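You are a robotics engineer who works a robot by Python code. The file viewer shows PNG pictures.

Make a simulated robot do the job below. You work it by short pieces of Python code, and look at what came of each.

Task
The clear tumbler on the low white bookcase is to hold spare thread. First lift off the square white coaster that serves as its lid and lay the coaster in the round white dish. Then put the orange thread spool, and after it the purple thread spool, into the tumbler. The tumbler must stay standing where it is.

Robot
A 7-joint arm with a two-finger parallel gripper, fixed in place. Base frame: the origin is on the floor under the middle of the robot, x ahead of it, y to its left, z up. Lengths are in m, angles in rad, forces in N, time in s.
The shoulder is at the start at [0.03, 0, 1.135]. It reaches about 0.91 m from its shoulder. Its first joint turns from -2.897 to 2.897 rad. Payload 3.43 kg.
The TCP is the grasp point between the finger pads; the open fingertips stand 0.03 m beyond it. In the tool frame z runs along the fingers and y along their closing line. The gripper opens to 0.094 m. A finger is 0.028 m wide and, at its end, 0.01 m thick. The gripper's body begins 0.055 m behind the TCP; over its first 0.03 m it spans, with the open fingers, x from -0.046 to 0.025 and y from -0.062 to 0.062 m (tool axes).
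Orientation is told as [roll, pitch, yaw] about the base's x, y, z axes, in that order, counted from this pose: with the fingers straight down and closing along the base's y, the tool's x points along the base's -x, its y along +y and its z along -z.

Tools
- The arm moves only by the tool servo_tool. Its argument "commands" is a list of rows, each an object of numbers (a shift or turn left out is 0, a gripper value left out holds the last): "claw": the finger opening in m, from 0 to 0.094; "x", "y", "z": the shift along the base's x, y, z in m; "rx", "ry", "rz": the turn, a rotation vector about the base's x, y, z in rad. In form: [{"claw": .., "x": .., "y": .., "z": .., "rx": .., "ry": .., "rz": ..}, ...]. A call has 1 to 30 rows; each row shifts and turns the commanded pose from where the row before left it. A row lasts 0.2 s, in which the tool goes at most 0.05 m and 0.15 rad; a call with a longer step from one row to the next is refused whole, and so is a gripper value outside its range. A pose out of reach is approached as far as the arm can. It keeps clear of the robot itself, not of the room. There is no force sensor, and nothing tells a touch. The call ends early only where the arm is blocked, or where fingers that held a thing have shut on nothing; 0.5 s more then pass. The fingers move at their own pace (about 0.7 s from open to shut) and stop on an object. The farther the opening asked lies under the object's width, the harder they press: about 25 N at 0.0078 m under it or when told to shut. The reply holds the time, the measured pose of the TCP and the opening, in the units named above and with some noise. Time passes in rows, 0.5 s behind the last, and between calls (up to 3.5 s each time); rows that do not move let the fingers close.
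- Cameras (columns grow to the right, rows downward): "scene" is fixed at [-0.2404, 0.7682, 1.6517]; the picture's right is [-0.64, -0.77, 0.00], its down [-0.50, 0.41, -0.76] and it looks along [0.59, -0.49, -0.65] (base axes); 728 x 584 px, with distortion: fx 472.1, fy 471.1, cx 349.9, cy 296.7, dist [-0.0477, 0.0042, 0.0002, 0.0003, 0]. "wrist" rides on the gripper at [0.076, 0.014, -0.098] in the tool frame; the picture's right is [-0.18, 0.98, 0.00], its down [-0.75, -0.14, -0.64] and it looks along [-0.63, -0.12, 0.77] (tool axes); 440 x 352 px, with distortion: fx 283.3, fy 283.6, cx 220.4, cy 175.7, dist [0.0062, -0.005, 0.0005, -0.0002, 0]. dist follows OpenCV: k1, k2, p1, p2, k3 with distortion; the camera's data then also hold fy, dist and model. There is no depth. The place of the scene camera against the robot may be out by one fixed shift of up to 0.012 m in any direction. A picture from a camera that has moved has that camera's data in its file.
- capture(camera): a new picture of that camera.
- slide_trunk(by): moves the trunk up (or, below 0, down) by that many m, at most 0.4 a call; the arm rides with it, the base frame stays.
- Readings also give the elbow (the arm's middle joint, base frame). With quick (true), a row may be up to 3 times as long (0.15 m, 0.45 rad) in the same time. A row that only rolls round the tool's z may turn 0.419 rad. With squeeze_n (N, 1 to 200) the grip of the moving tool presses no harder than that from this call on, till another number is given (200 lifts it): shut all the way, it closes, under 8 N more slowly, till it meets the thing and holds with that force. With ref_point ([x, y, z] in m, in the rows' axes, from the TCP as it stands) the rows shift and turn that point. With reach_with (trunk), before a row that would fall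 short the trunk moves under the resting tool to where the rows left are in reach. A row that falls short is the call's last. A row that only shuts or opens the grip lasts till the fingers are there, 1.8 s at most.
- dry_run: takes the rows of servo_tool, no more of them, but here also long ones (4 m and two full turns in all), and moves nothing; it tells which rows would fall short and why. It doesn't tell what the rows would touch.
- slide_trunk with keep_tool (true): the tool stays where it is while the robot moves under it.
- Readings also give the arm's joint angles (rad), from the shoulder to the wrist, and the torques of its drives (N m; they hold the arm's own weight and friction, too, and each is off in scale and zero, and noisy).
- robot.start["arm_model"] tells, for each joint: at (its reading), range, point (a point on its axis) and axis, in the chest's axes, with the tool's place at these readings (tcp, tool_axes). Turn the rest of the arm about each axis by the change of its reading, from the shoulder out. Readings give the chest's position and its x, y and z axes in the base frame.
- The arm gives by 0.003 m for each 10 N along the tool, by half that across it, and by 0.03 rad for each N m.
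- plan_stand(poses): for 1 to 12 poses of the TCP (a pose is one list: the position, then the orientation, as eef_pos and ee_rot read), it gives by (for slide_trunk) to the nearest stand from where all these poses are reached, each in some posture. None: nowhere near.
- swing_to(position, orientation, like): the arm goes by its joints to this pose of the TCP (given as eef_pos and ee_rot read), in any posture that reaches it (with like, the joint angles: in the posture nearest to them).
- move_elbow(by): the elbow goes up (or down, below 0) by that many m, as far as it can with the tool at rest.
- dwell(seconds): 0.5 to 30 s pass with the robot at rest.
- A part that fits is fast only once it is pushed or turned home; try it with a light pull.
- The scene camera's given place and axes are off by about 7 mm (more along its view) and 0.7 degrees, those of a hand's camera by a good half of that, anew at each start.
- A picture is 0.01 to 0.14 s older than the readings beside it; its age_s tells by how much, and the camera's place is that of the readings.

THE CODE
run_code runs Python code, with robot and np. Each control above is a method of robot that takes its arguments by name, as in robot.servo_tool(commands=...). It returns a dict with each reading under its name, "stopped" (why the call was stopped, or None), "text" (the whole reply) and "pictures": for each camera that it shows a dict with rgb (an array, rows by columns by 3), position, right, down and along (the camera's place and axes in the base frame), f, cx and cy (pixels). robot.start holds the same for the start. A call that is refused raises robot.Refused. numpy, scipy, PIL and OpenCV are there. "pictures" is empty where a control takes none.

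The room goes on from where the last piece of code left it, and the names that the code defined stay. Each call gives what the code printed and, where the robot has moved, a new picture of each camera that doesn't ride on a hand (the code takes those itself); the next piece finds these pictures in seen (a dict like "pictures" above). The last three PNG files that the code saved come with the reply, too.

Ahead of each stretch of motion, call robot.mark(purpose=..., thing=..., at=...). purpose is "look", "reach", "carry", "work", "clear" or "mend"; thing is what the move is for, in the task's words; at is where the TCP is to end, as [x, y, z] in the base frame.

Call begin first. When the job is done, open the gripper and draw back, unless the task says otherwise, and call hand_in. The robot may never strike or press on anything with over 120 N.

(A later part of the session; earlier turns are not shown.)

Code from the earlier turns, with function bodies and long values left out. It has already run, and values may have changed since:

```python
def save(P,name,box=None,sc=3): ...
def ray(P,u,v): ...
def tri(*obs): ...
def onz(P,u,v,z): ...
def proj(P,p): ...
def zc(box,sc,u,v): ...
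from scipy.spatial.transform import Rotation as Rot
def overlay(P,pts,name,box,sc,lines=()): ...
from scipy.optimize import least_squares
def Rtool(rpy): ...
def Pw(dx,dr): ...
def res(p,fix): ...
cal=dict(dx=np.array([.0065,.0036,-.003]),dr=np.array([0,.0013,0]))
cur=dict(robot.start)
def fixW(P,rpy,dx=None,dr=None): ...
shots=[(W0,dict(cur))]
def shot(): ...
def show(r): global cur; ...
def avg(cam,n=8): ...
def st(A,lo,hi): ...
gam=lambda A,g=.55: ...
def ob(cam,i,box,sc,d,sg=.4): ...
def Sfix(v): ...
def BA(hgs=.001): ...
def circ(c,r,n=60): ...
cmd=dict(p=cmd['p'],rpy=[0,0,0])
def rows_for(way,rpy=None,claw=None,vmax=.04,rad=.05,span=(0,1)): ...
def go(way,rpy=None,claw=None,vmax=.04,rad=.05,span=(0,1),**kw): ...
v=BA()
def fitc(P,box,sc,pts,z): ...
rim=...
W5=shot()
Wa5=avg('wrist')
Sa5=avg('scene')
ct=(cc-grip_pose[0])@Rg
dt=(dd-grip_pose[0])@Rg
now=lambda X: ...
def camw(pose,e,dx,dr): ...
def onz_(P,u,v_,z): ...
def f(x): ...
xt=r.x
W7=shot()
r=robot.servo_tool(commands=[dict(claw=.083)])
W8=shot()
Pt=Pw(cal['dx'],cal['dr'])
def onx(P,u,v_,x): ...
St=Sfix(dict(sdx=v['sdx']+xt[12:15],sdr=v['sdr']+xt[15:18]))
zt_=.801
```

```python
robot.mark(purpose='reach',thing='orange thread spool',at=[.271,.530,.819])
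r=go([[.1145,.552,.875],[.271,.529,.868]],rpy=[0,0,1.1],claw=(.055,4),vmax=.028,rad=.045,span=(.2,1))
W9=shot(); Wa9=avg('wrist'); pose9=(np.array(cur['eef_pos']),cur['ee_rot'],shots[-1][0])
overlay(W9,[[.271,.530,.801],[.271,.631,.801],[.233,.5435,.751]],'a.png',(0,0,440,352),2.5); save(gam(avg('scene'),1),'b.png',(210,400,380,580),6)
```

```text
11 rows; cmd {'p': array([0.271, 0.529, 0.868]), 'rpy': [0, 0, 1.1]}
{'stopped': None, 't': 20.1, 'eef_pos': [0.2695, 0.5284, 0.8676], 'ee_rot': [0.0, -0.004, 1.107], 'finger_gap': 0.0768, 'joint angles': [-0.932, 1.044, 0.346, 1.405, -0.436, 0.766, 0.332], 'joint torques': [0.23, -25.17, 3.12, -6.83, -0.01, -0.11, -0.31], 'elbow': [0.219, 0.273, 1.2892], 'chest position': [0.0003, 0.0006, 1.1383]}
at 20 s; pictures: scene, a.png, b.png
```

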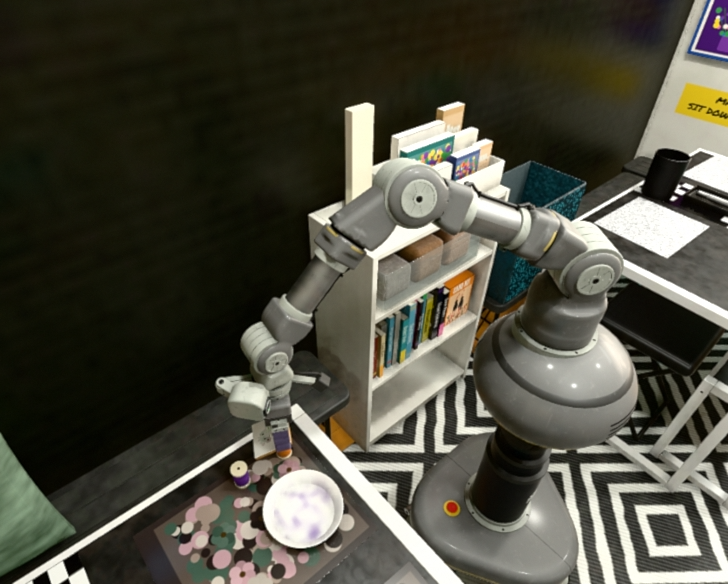

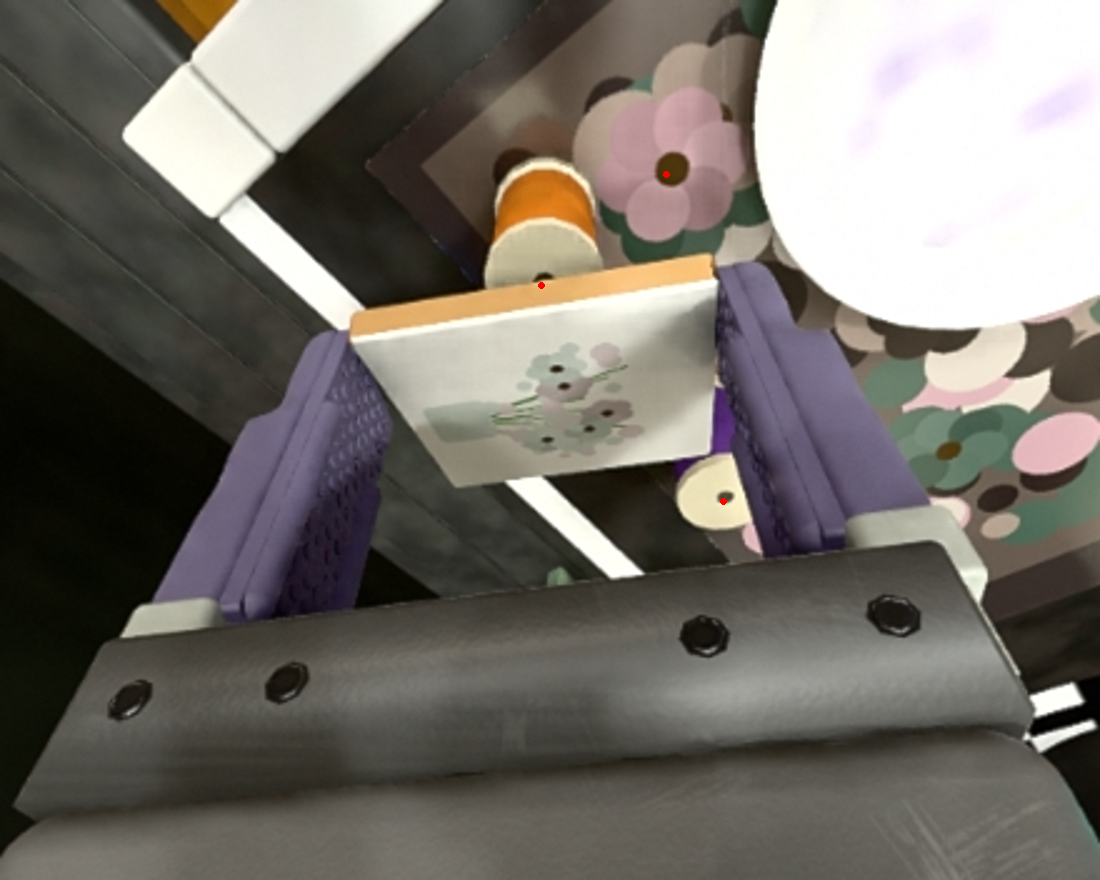

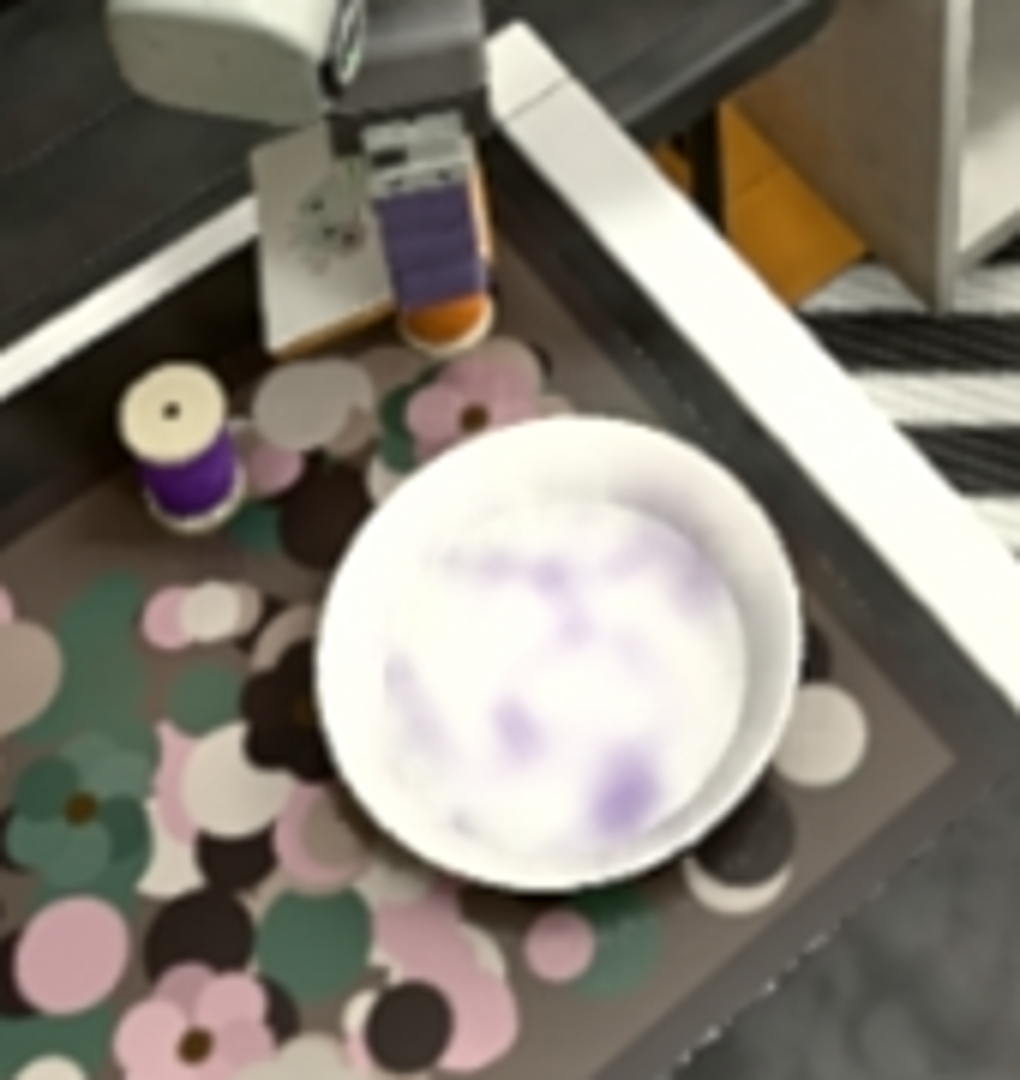

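```python
Sa9=avg('scene')
p8=np.array(shots[-2][1]['eef_pos']); R8=Rtool(shots[-2][1]['ee_rot']); print(shots[-2][1]['finger_gap'])
save(gam(W8['rgb'],.7),'a.png',(70,50,380,240),3.5); save(gam(W7['rgb'],.7),'b.png',(70,50,380,240),3.5); save(gam(Wa9,1),'c.png',(125,90,305,210),6)
rim9=[(314,660),(345,540),(430,455),(570,415),(690,450),(775,535),(803,640),(775,750),(690,848),(550,891),(420,858),(340,770)]
print(fitc(St,(210,400),6,rim9,.7765),fitc(St,(255,470),10,rim,.7765))
```

```text
0.0812
(array([0.1407, 0.5734, 0.0761]), 0.0015) (array([0.1206, 0.5803, 0.075 ]), 0.001)
at 20 s; pictures: a.png, b.png, c.png
```

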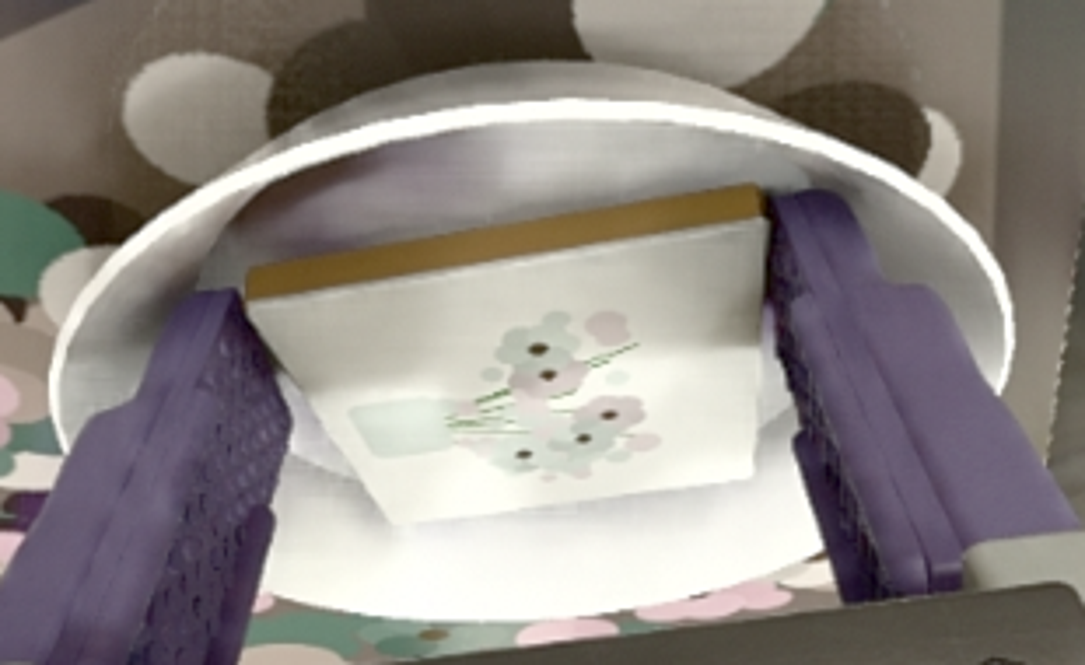

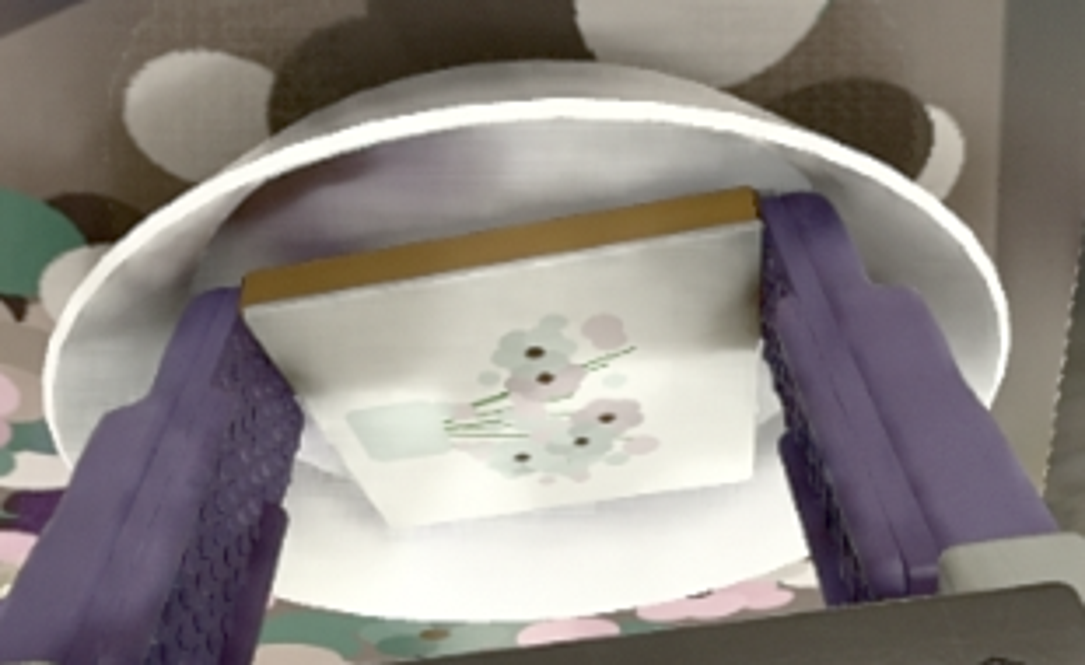

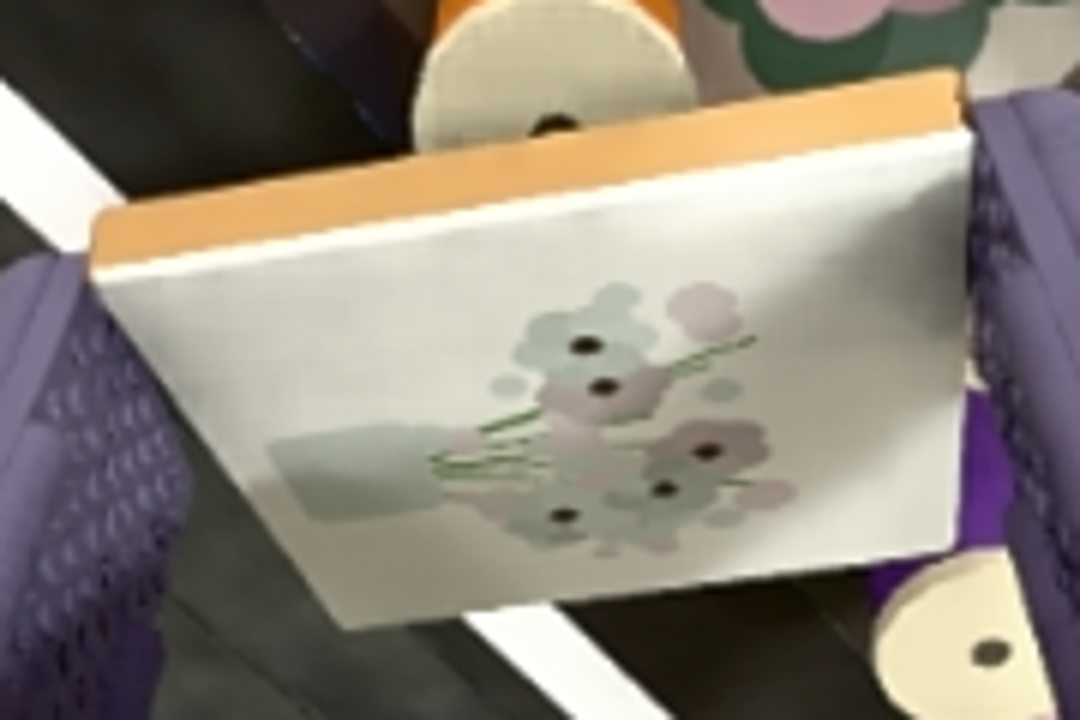

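```python
rim8=[(50,385),(75,305),(160,213),(300,137),(450,105),(570,97),(720,108),(860,150),(965,225),(1015,325),(1002,390),(820,548),(680,600),(490,621),(280,588),(60,450)]
fw=np.array([np.cos(1.38),np.sin(1.38),0]); lf=np.array([-fw[1],fw[0],0])
for z in (.774,.776,.778,.78):
    c,e=fitc(W8,(70,50),3.5,rim8,z); C=np.r_[c[:2],0]
    print(z,c,e)
for nm,q in (('tipL',[.014,-.0506,.03]),('tipR',[.014,.0506,.03]),('stepL',[.014,-.0556,.002]),('stepR',[.014,.0556,.002])):
    X=p8+R8@q; c,_=fitc(W8,(70,50),3.5,rim8,.778); d=X-np.r_[c[:2],0]; print(nm,round(d@fw,4),round(d@lf,4),round(X[2],4),round(np.hypot(d[0],d[1]),4))
def cpose(box,sc,q):
    uv=np.array([zc(box,sc,*a) for a in q]); M=np.r_[ct,dt]; m=ct.mean(0)
    g=lambda x:m+x[:3]+Rot.from_rotvec(x[3:]).apply(M-m)
    r=least_squares(lambda x:(proj(Pt,g(x))-uv).ravel(),np.zeros(6),x_scale=.001); print(r.x,np.abs(r.fun).max()); return g(r.x)
Rp=Rtool([0,-.35,0])
M7=cpose((70,50),3.5,[(764,220),(241,308),(391,528),(752,479),(535,352),(545,378),(606,418),(581,441),(522,457)]); print(M7[:4]@Rp.T)
M8=cpose((70,50),3.5,[(769,217),(245,303),(395,525),(753,477),(538,349),(548,375),(609,415),(584,438),(525,454)]); print(M8[:4]@Rp.T)
M9=cpose((125,90),6,[(974,131),(88,274),(342,632),(953,549),(585,345),(604,386),(707,452),(665,488),(563,516)]); print(M9[:4]@Rp.T)
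```

```text
0.774 [0.1202 0.5817 0.0765] 0.0026
0.776 [0.1192 0.5784 0.0747] 0.0026
0.778 [0.1181 0.5751 0.0729] 0.0025
0.78 [0.117  0.5718 0.0711] 0.0024
tipL -0.0261 -0.0497 0.7562 0.0561
tipR -0.026 0.0515 0.7562 0.0577
stepL -0.0357 -0.0547 0.7825 0.0653
stepR -0.0356 0.0565 0.7825 0.0668
[-0.002   0.0015  0.0016 -0.0029 -0.0054  0.0045] 0.37380764798641053
[[-0.0061  0.0389 -0.0257]
 [-0.0053 -0.0386 -0.0261]
 [ 0.0728 -0.0382 -0.0257]
 [ 0.0717  0.0389 -0.0253]]
[-0.0018  0.0021  0.0021 -0.0057 -0.0057  0.0069] 0.4328548197528619
[[-0.0061  0.0396 -0.0261]
 [-0.0054 -0.0379 -0.0268]
 [ 0.0727 -0.0376 -0.0263]
 [ 0.0717  0.0395 -0.0257]]
[-0.0015  0.0014  0.0051 -0.0103  0.0352  0.0054] 0.4783867106350215
[[-0.0054  0.0388 -0.0273]
 [-0.0045 -0.0387 -0.0283]
 [ 0.0736 -0.0382 -0.031 ]
 [ 0.0724  0.0389 -0.03  ]]
at 20 s; pictures: none, as the robot has not moved
```

```python
rpy=[0,-.26,1.38]; Rn=Rtool(rpy); off=M9[:4]@Rn.T; off8=M8[:4]@R8.T
ctr=p8+off8.mean(0)+[.0009+.0201,-.0069,0]
tgt=ctr-off.mean(0); tgt[2]=.7632+.001-off[2:,2].min(); print(off,tgt,'low tip z',(tgt+Rn@[.014,0,.03])[2])
robot.mark(purpose='mend',thing='square white coaster',at=[float(a) for a in tgt])
r=go([[tgt[0]+.001,tgt[1],.875],[tgt[0]+.001,tgt[1],.83]],rpy=rpy,vmax=.028,rad=.04,span=(0,.7))
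W10=shot(); Sa10=avg('scene')
overlay(W10,[[.233,.5435,.752]],'a.png',(0,0,440,352),2.5,[circ([.1403,.5722,.779],.075),circ([.1407,.5734,.755],.0573)])
save(gam(Sa10,1),'b.png',(245,450,365,570),8)
```

```text
[[-0.0396 -0.0003 -0.0267]
 [ 0.0367 -0.0142 -0.0278]
 [ 0.0509  0.062  -0.0375]
 [-0.0251  0.0755 -0.0364]] [0.1336 0.5477 0.8017] low tip z 0.7691051717963452
9 rows; cmd {'p': array([0.1346, 0.5477, 0.83  ]), 'rpy': [0, -0.26, 1.38]}
{'stopped': None, 't': 22.3, 'eef_pos': [0.1322, 0.5478, 0.8295], 'ee_rot': [-0.002, -0.258, 1.382], 'finger_gap': 0.0767, 'joint angles': [-1.253, 0.984, 0.176, 1.707, -0.604, 0.237, 0.524], 'joint torques': [-0.19, -24.2, 1.62, -5.43, 0.04, -0.44, -0.2], 'elbow': [0.1222, 0.3087, 1.3064], 'chest position': [-0.0, 0.0006, 1.1383]}
at 22 s; pictures: scene, a.png, b.png
```

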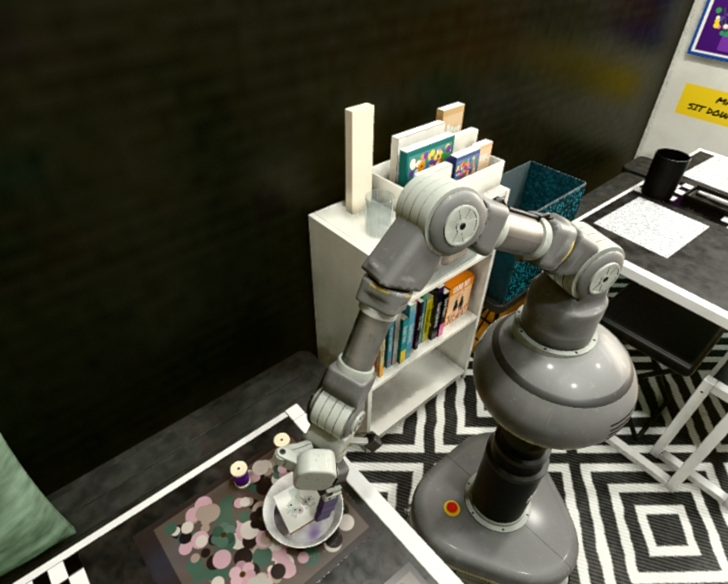

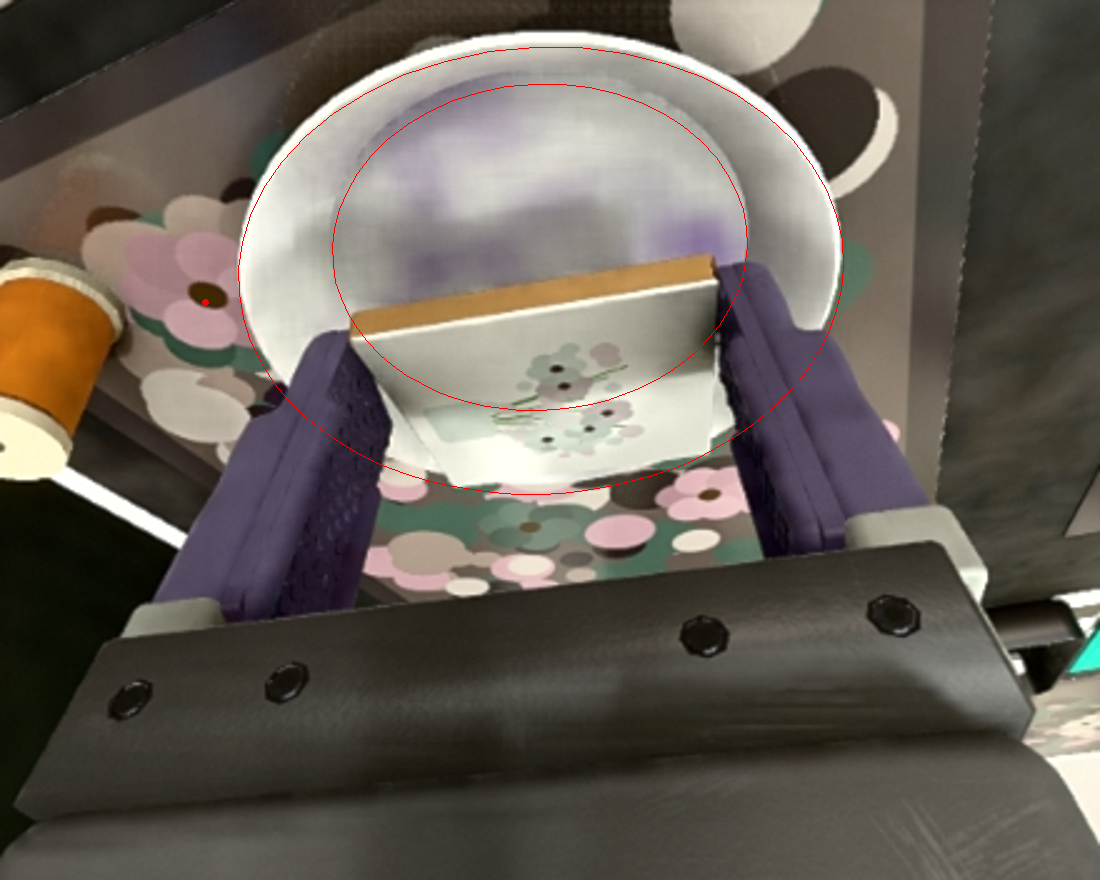

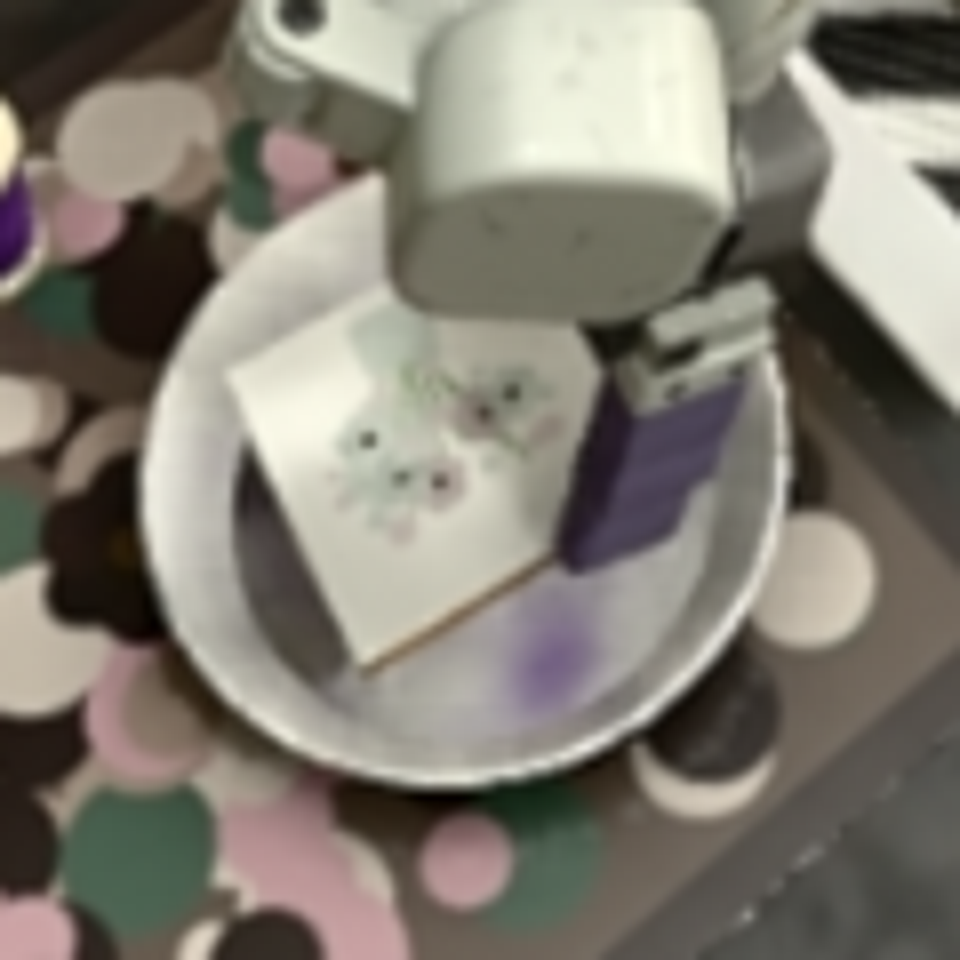

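```python
rim10=[(238,280),(262,185),(330,100),(430,48),(550,30),(660,45),(760,100),(825,180),(843,255),(826,326),(730,435),(640,474),(400,460),(280,382)]
for z in (.775,.7765,.778): print(z,fitc(W10,(0,0),2.5,rim10,z))
robot.mark(purpose='mend',thing='square white coaster',at=[.1365,.544,.80])
r=go([[.1365,.544,.800]],vmax=.009)
W11=shot(); save(W11,'a.png',None,2.2)
robot.mark(purpose='clear',thing='square white coaster',at=[.1365,.544,.80])
r=robot.servo_tool(commands=[dict(claw=.082)]); show(r)
W12=shot(); save(W12,'b.png',None,2.2); save(gam(avg('scene'),1),'c.png',(245,450,365,570),8)
```

```text
0.775 (array([0.1401, 0.5727, 0.0761]), 0.002)
0.7765 (array([0.1396, 0.5713, 0.0753]), 0.0019)
0.778 (array([0.1391, 0.5698, 0.0744]), 0.0019)
6 rows; cmd {'p': array([0.1365, 0.544 , 0.8   ]), 'rpy': [0, -0.26, 1.38]}
{'stopped': None, 't': 23.9, 'eef_pos': [0.1367, 0.5447, 0.7992], 'ee_rot': [-0.005, -0.264, 1.382], 'finger_gap': 0.0767, 'joint angles': [-1.285, 1.044, 0.127, 1.691, -0.611, 0.178, 0.541], 'joint torques': [-0.35, -23.5, 1.79, -4.82, 0.13, -0.06, -0.22], 'elbow': [0.1195, 0.3202, 1.2861], 'chest position': [-0.0, 0.0005, 1.1383]}
{'stopped': None, 't': 24.7, 'eef_pos': [0.1364, 0.5454, 0.7993], 'ee_rot': [-0.005, -0.264, 1.382], 'finger_gap': 0.082, 'joint angles': [-1.285, 1.045, 0.126, 1.689, -0.611, 0.176, 0.541], 'joint torques': [0.48, -24.02, 1.9, -5.64, 0.06, -0.27, -0.22], 'elbow': [0.1184, 0.3222, 1.2838], 'chest position': [0.0001, 0.0006, 1.1383]}
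at 25 s; pictures: scene, a.png, b.png, c.png
```

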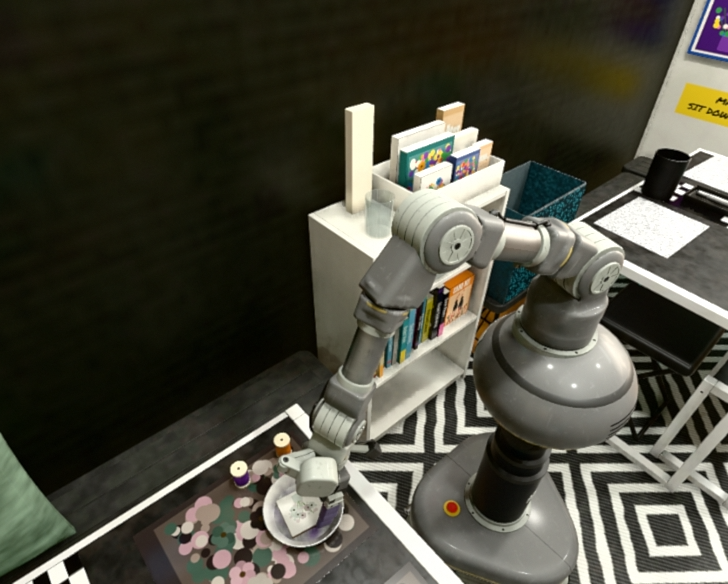

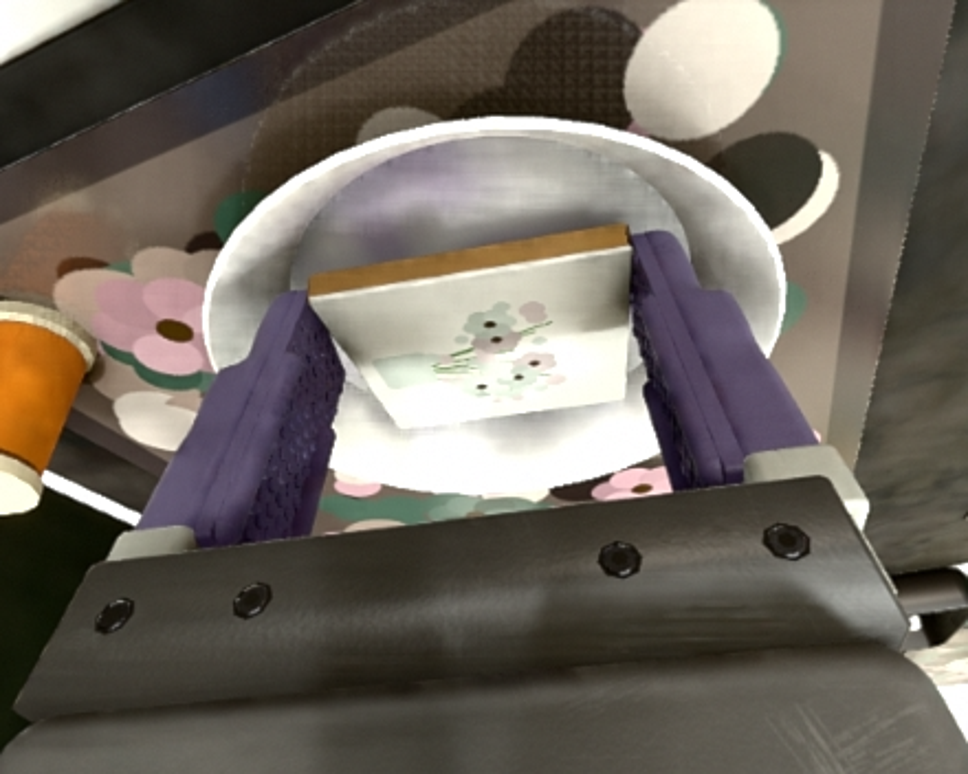

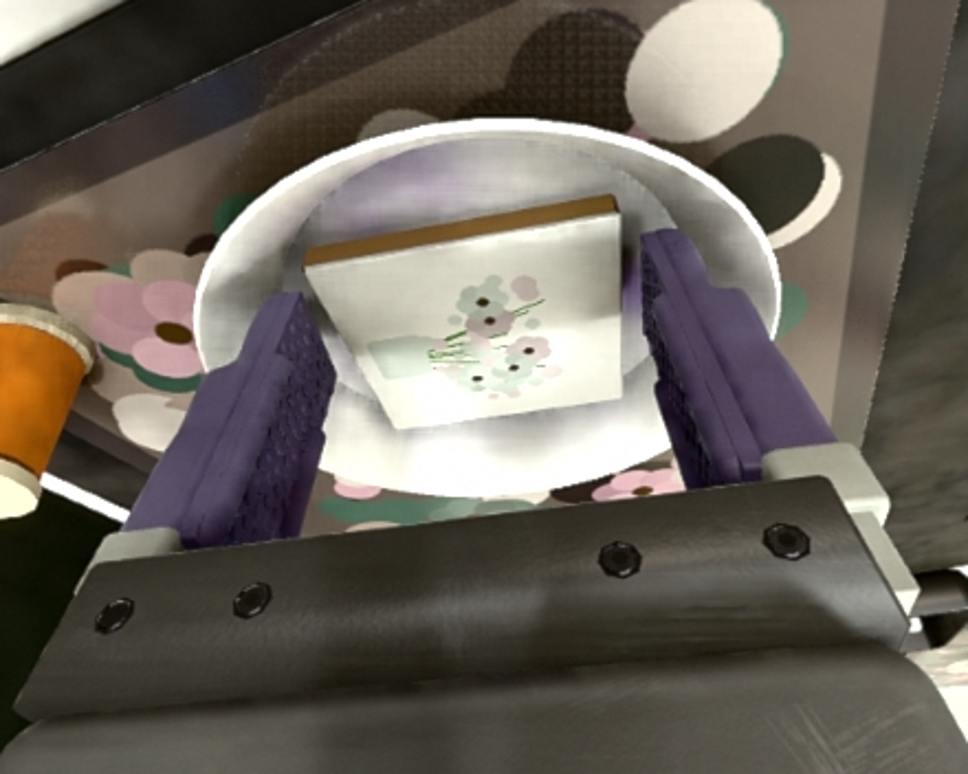

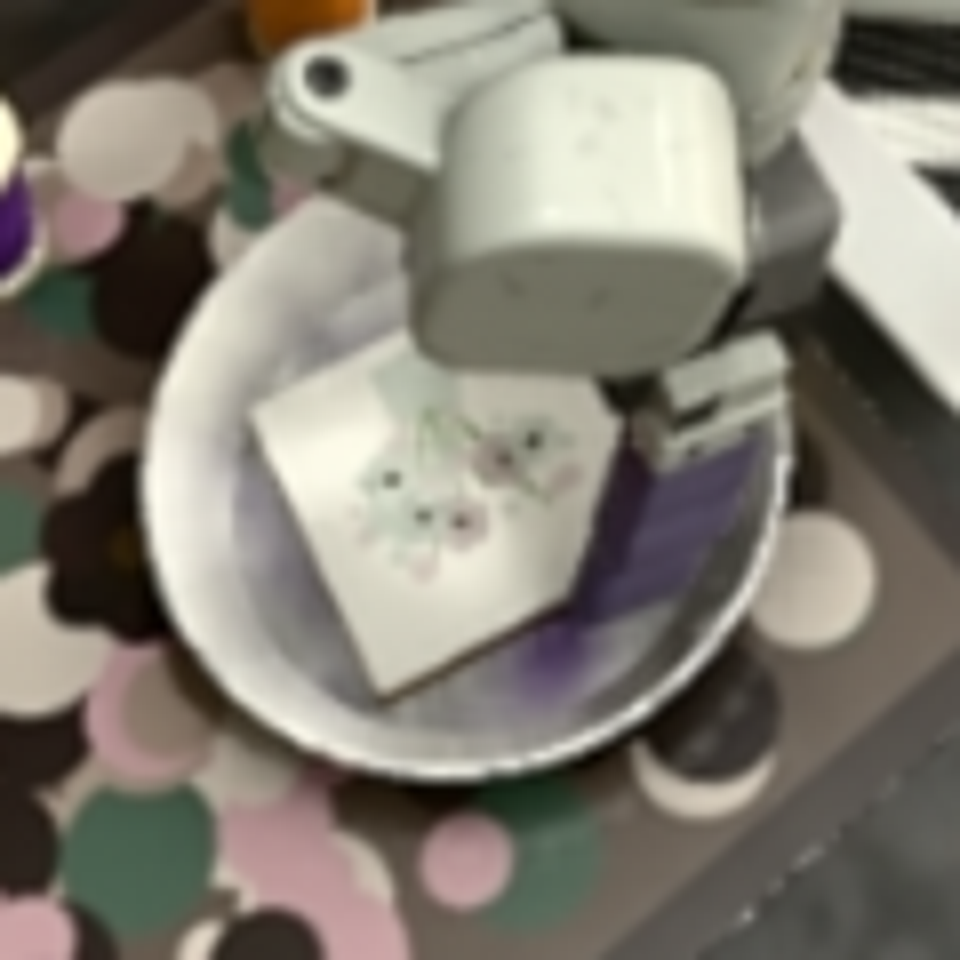

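```python
M12=cpose((0,0),2.2,[(620,209),(302,267),(394,431),(623,398),(483,301),(490,321),(529,351),(514,367),(477,379)]); print(now(M12[:4]),now(np.array([[.014,0,.03]])))
robot.mark(purpose='clear',thing='square white coaster',at=[.1365,.546,.835])
rows=[dict(claw=.079)]+rows_for([[.1365,.546,.835]],vmax=.014)
r=robot.servo_tool(commands=rows); cmd['p']=np.array([.1365,.546,.835]); show(r)
W13=shot(); save(W13,'a.png',None,2.2)
```

```text
[ 0.0022  0.0005  0.0075 -0.0007 -0.0944 -0.0001] 1.1235662793779966
[[0.0973 0.5416 0.7636]
 [0.1736 0.528  0.7638]
 [0.1878 0.6048 0.7645]
 [0.1118 0.6181 0.7642]] [[0.1355 0.5398 0.7667]]
{'stopped': None, 't': 26.2, 'eef_pos': [0.1371, 0.5461, 0.8345], 'ee_rot': [-0.005, -0.262, 1.382], 'finger_gap': 0.079, 'joint angles': [-1.253, 0.969, 0.169, 1.721, -0.599, 0.232, 0.518], 'joint torques': [0.17, -23.8, 2.0, -5.76, 0.11, -0.22, -0.25], 'elbow': [0.1203, 0.3042, 1.3131], 'chest position': [0.0001, 0.0005, 1.1383]}
at 26 s; pictures: scene, a.png
```

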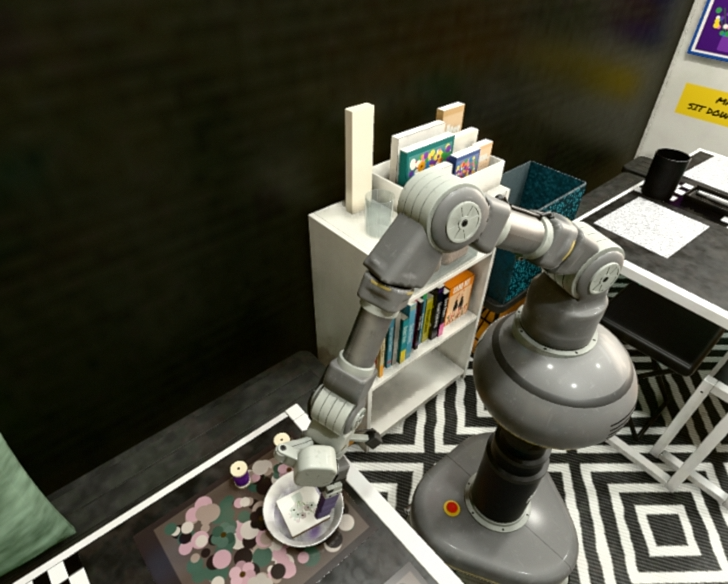

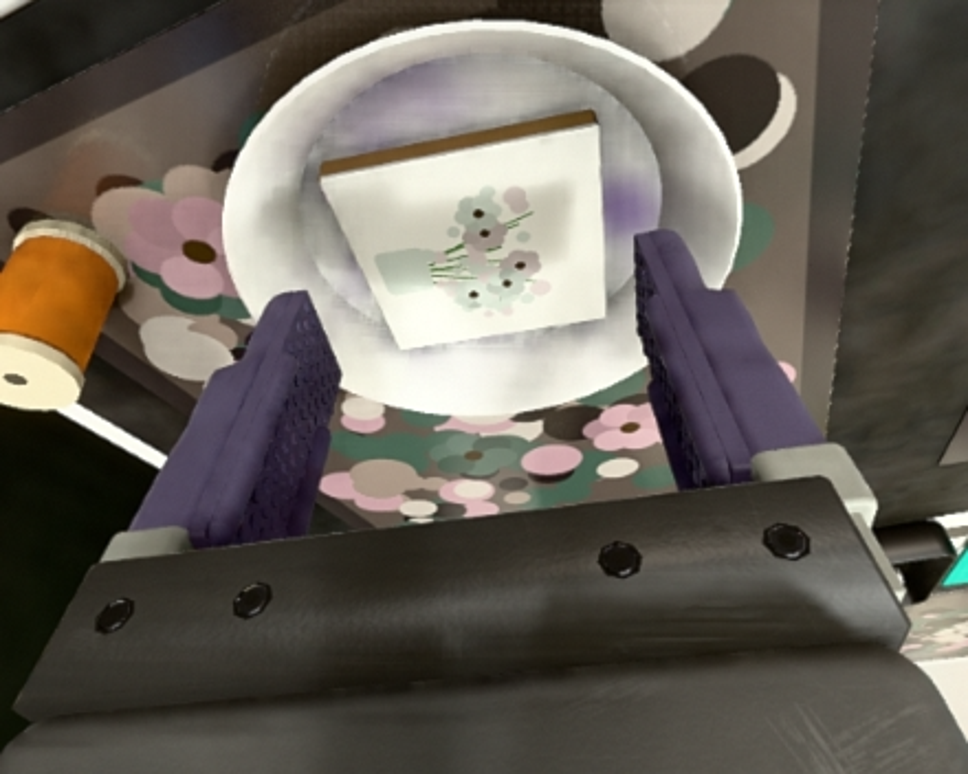

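```python
robot.mark(purpose='reach',thing='orange thread spool',at=[.271,.529,.818])
r=go([[.18,.54,.872],[.2715,.529,.858]],rpy=[0,0,1.1],claw=(.055,1),vmax=.028,rad=.045)
W14=shot(); Wa14=avg('wrist')
overlay(W14,[[.271,.530,.801],[.271,.631,.801],[.233,.5435,.751]],'a.png',(110,40,330,240),5)
```

```text
8 rows; cmd {'p': array([0.2715, 0.529 , 0.858 ]), 'rpy': [0, 0, 1.1]}
{'stopped': None, 't': 28.3, 'eef_pos': [0.2718, 0.5302, 0.8565], 'ee_rot': [0.006, 0.003, 1.101], 'finger_gap': 0.0548, 'joint angles': [-0.927, 1.073, 0.354, 1.382, -0.445, 0.768, 0.332], 'joint torques': [-0.41, -25.26, 3.01, -6.71, 0.0, -0.09, -0.22], 'elbow': [0.2233, 0.2781, 1.2795], 'chest position': [0.0002, 0.0006, 1.1381]}
at 28 s; pictures: scene, a.png
```

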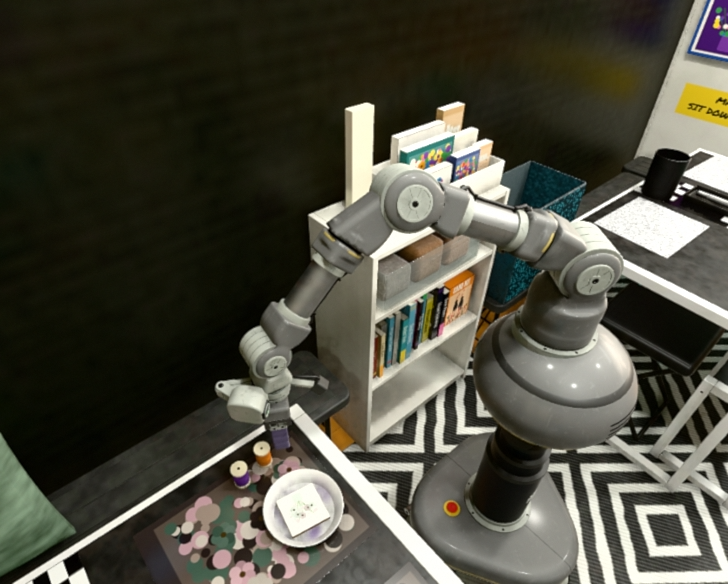

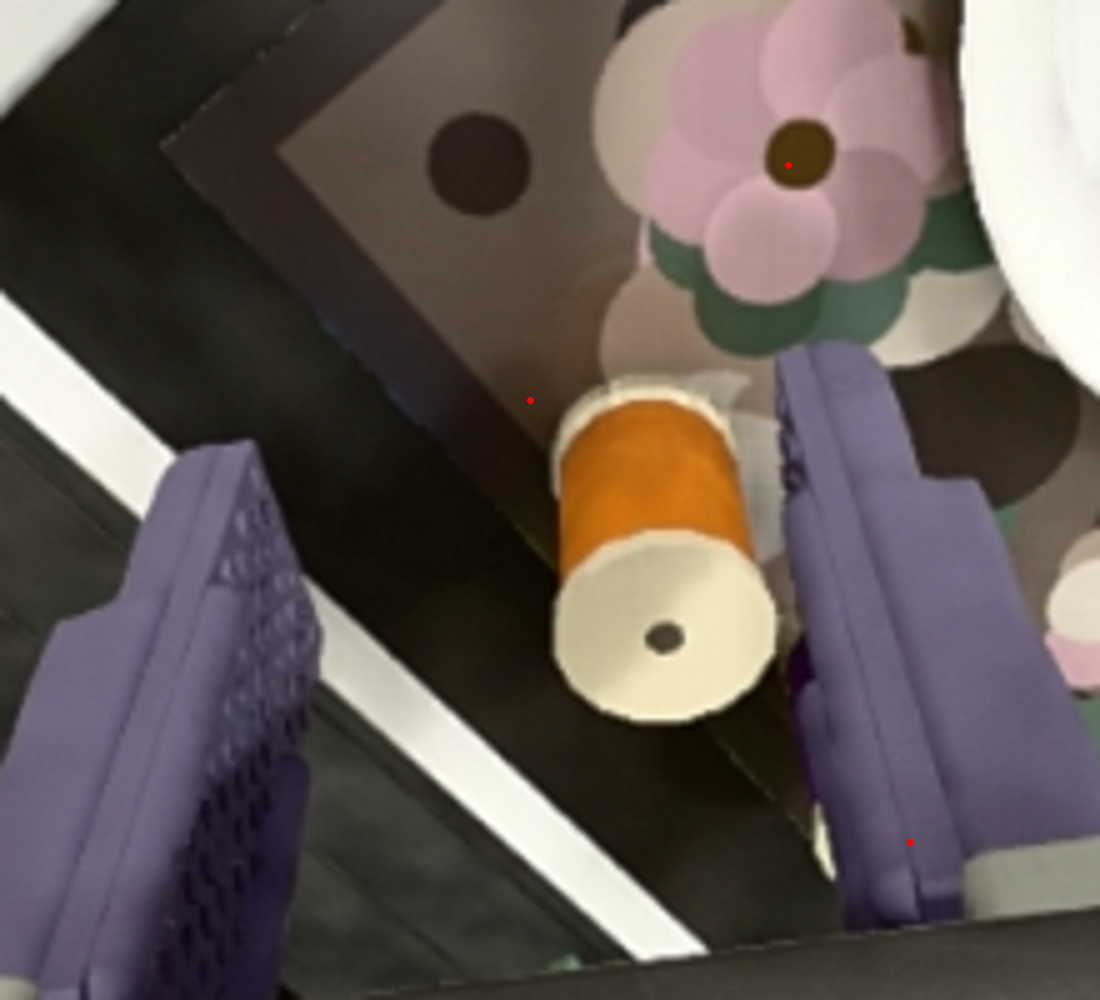

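```python
Sa14=avg('scene'); save(gam(Sa14,1),'a.png',(220,420,300,500),13)
for z in (.797,.799,.801): print(z,onz(W14,*zc((110,40),5,664,637),z),fitc(W14,(110,40),5,[(555,640),(580,575),(660,542),(740,562),(776,625),(745,692),(660,722),(585,698)],z))
for z in (.747,.749,.751): print(z,onz(W14,*zc((110,40),5,800,153),z),fitc(W14,(110,40),5,[(555,440),(580,397),(645,373),(705,390),(735,435)],z))
W15=shot(); save(W15,'b.png',None,2.2)
```

```text
0.797 [0.2806 0.5743 0.797 ] (array([0.2804, 0.5743, 0.0166]), 0.0003)
0.799 [0.2798 0.573  0.799 ] (array([0.2796, 0.573 , 0.0164]), 0.0003)
0.801 [0.2791 0.5717 0.801 ] (array([0.2789, 0.5716, 0.0162]), 0.0003)
0.747 [0.231  0.5445 0.747 ] (array([0.2799, 0.573 , 0.016 ]), 0.0001)
0.749 [0.2309 0.5437 0.749 ] (array([0.2792, 0.572 , 0.0159]), 0.0001)
0.751 [0.2307 0.543  0.751 ] (array([0.2787, 0.571 , 0.0157]), 0.0001)
at 28 s; pictures: a.png, b.png
```

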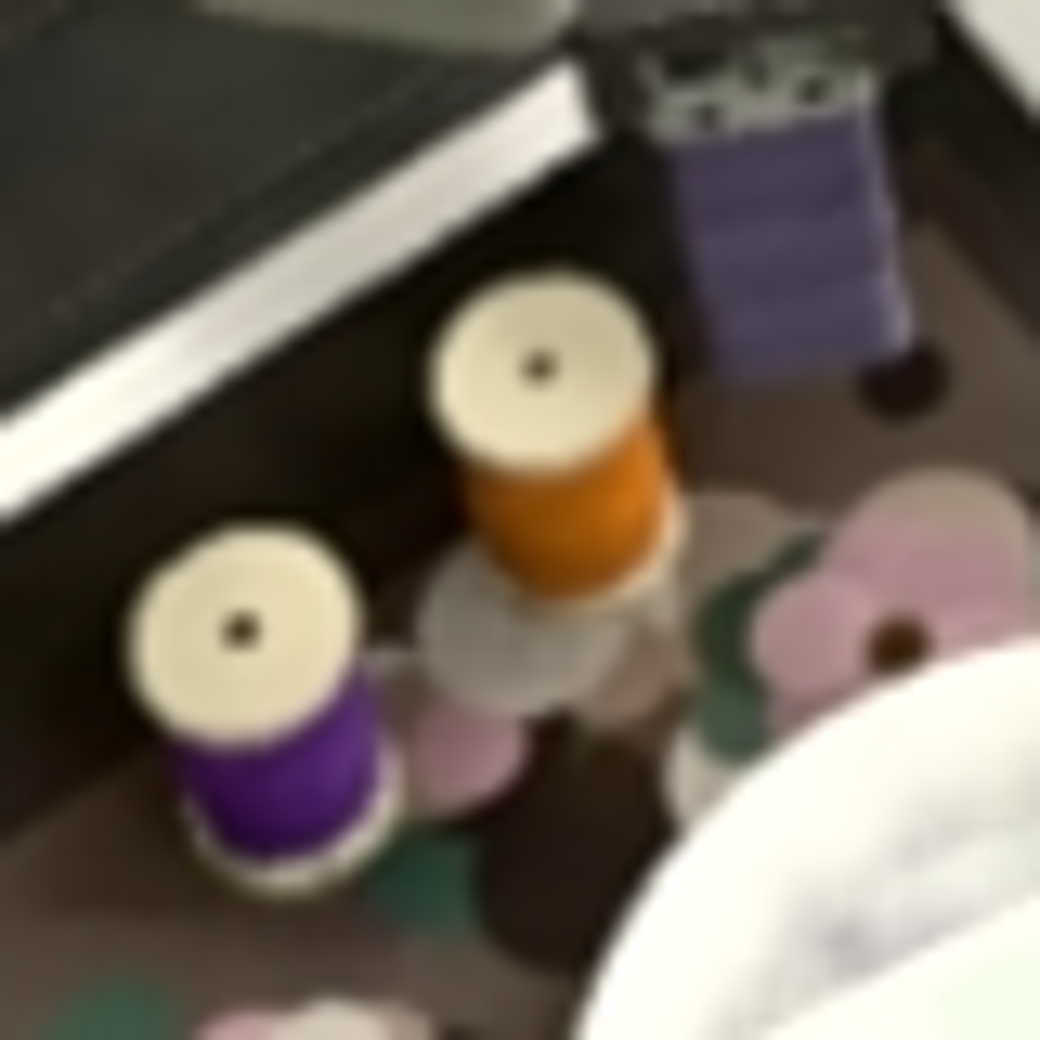

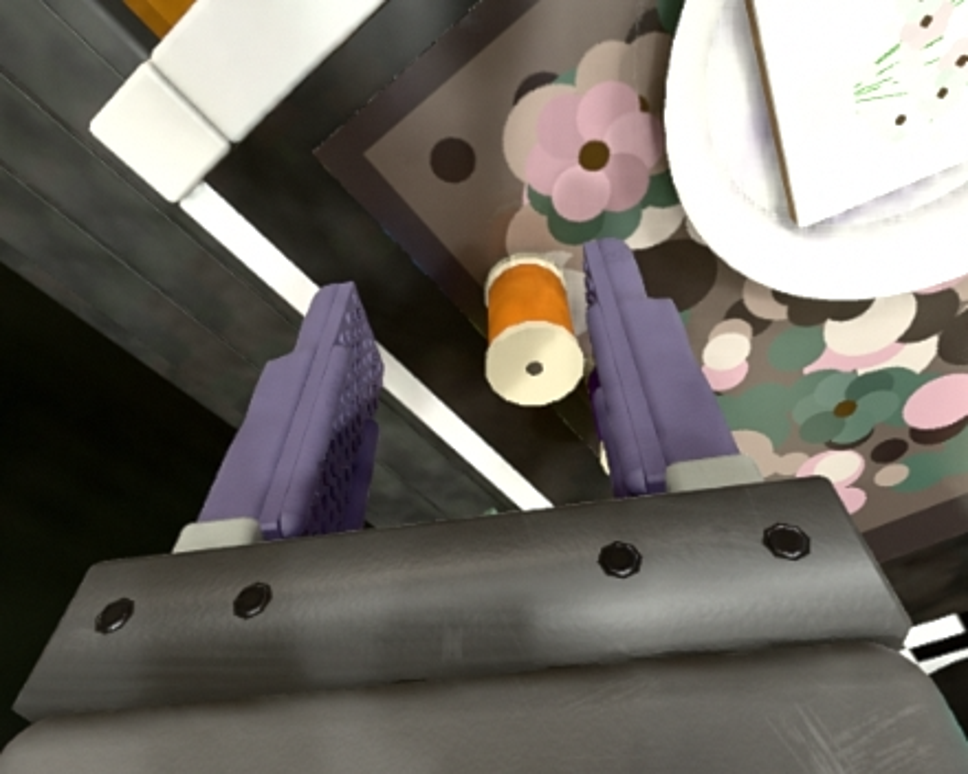

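```python
print(tri((W14,*zc((110,40),5,664,637)),(St,*zc((220,420),13,540,368))))
robot.mark(purpose='reach',thing='orange thread spool',at=[.279,.572,.818])
r=go([[.279,.571,.846]],vmax=.018)
W16=shot(); Sa16=avg('scene')
overlay(W16,[[.279,.572,.801]],'a.png',(110,40,330,240),5,[circ([.279,.572,.801],.0162)])
overlay(dict(St,rgb=gam(Sa16,1)),now(np.array([[a,.037,.03] for a in(-.014,.014)])),'b.png',(220,410,300,490),12)
```

```text
(array([0.2802, 0.5727, 0.8001]), [0.0008, 0.0008])
4 rows; cmd {'p': array([0.279, 0.571, 0.846]), 'rpy': [0, 0, 1.1]}
{'stopped': None, 't': 29.5, 'eef_pos': [0.2785, 0.571, 0.8455], 'ee_rot': [0.006, 0.003, 1.101], 'finger_gap': 0.0548, 'joint angles': [-0.972, 1.194, 0.361, 1.143, -0.433, 0.881, 0.297], 'joint torques': [-0.47, -27.6, 3.11, -6.71, 0.0, -0.04, -0.22], 'elbow': [0.215, 0.2968, 1.2354], 'chest position': [0.0002, 0.0006, 1.1382]}
at 29 s; pictures: scene, a.png, b.png
```

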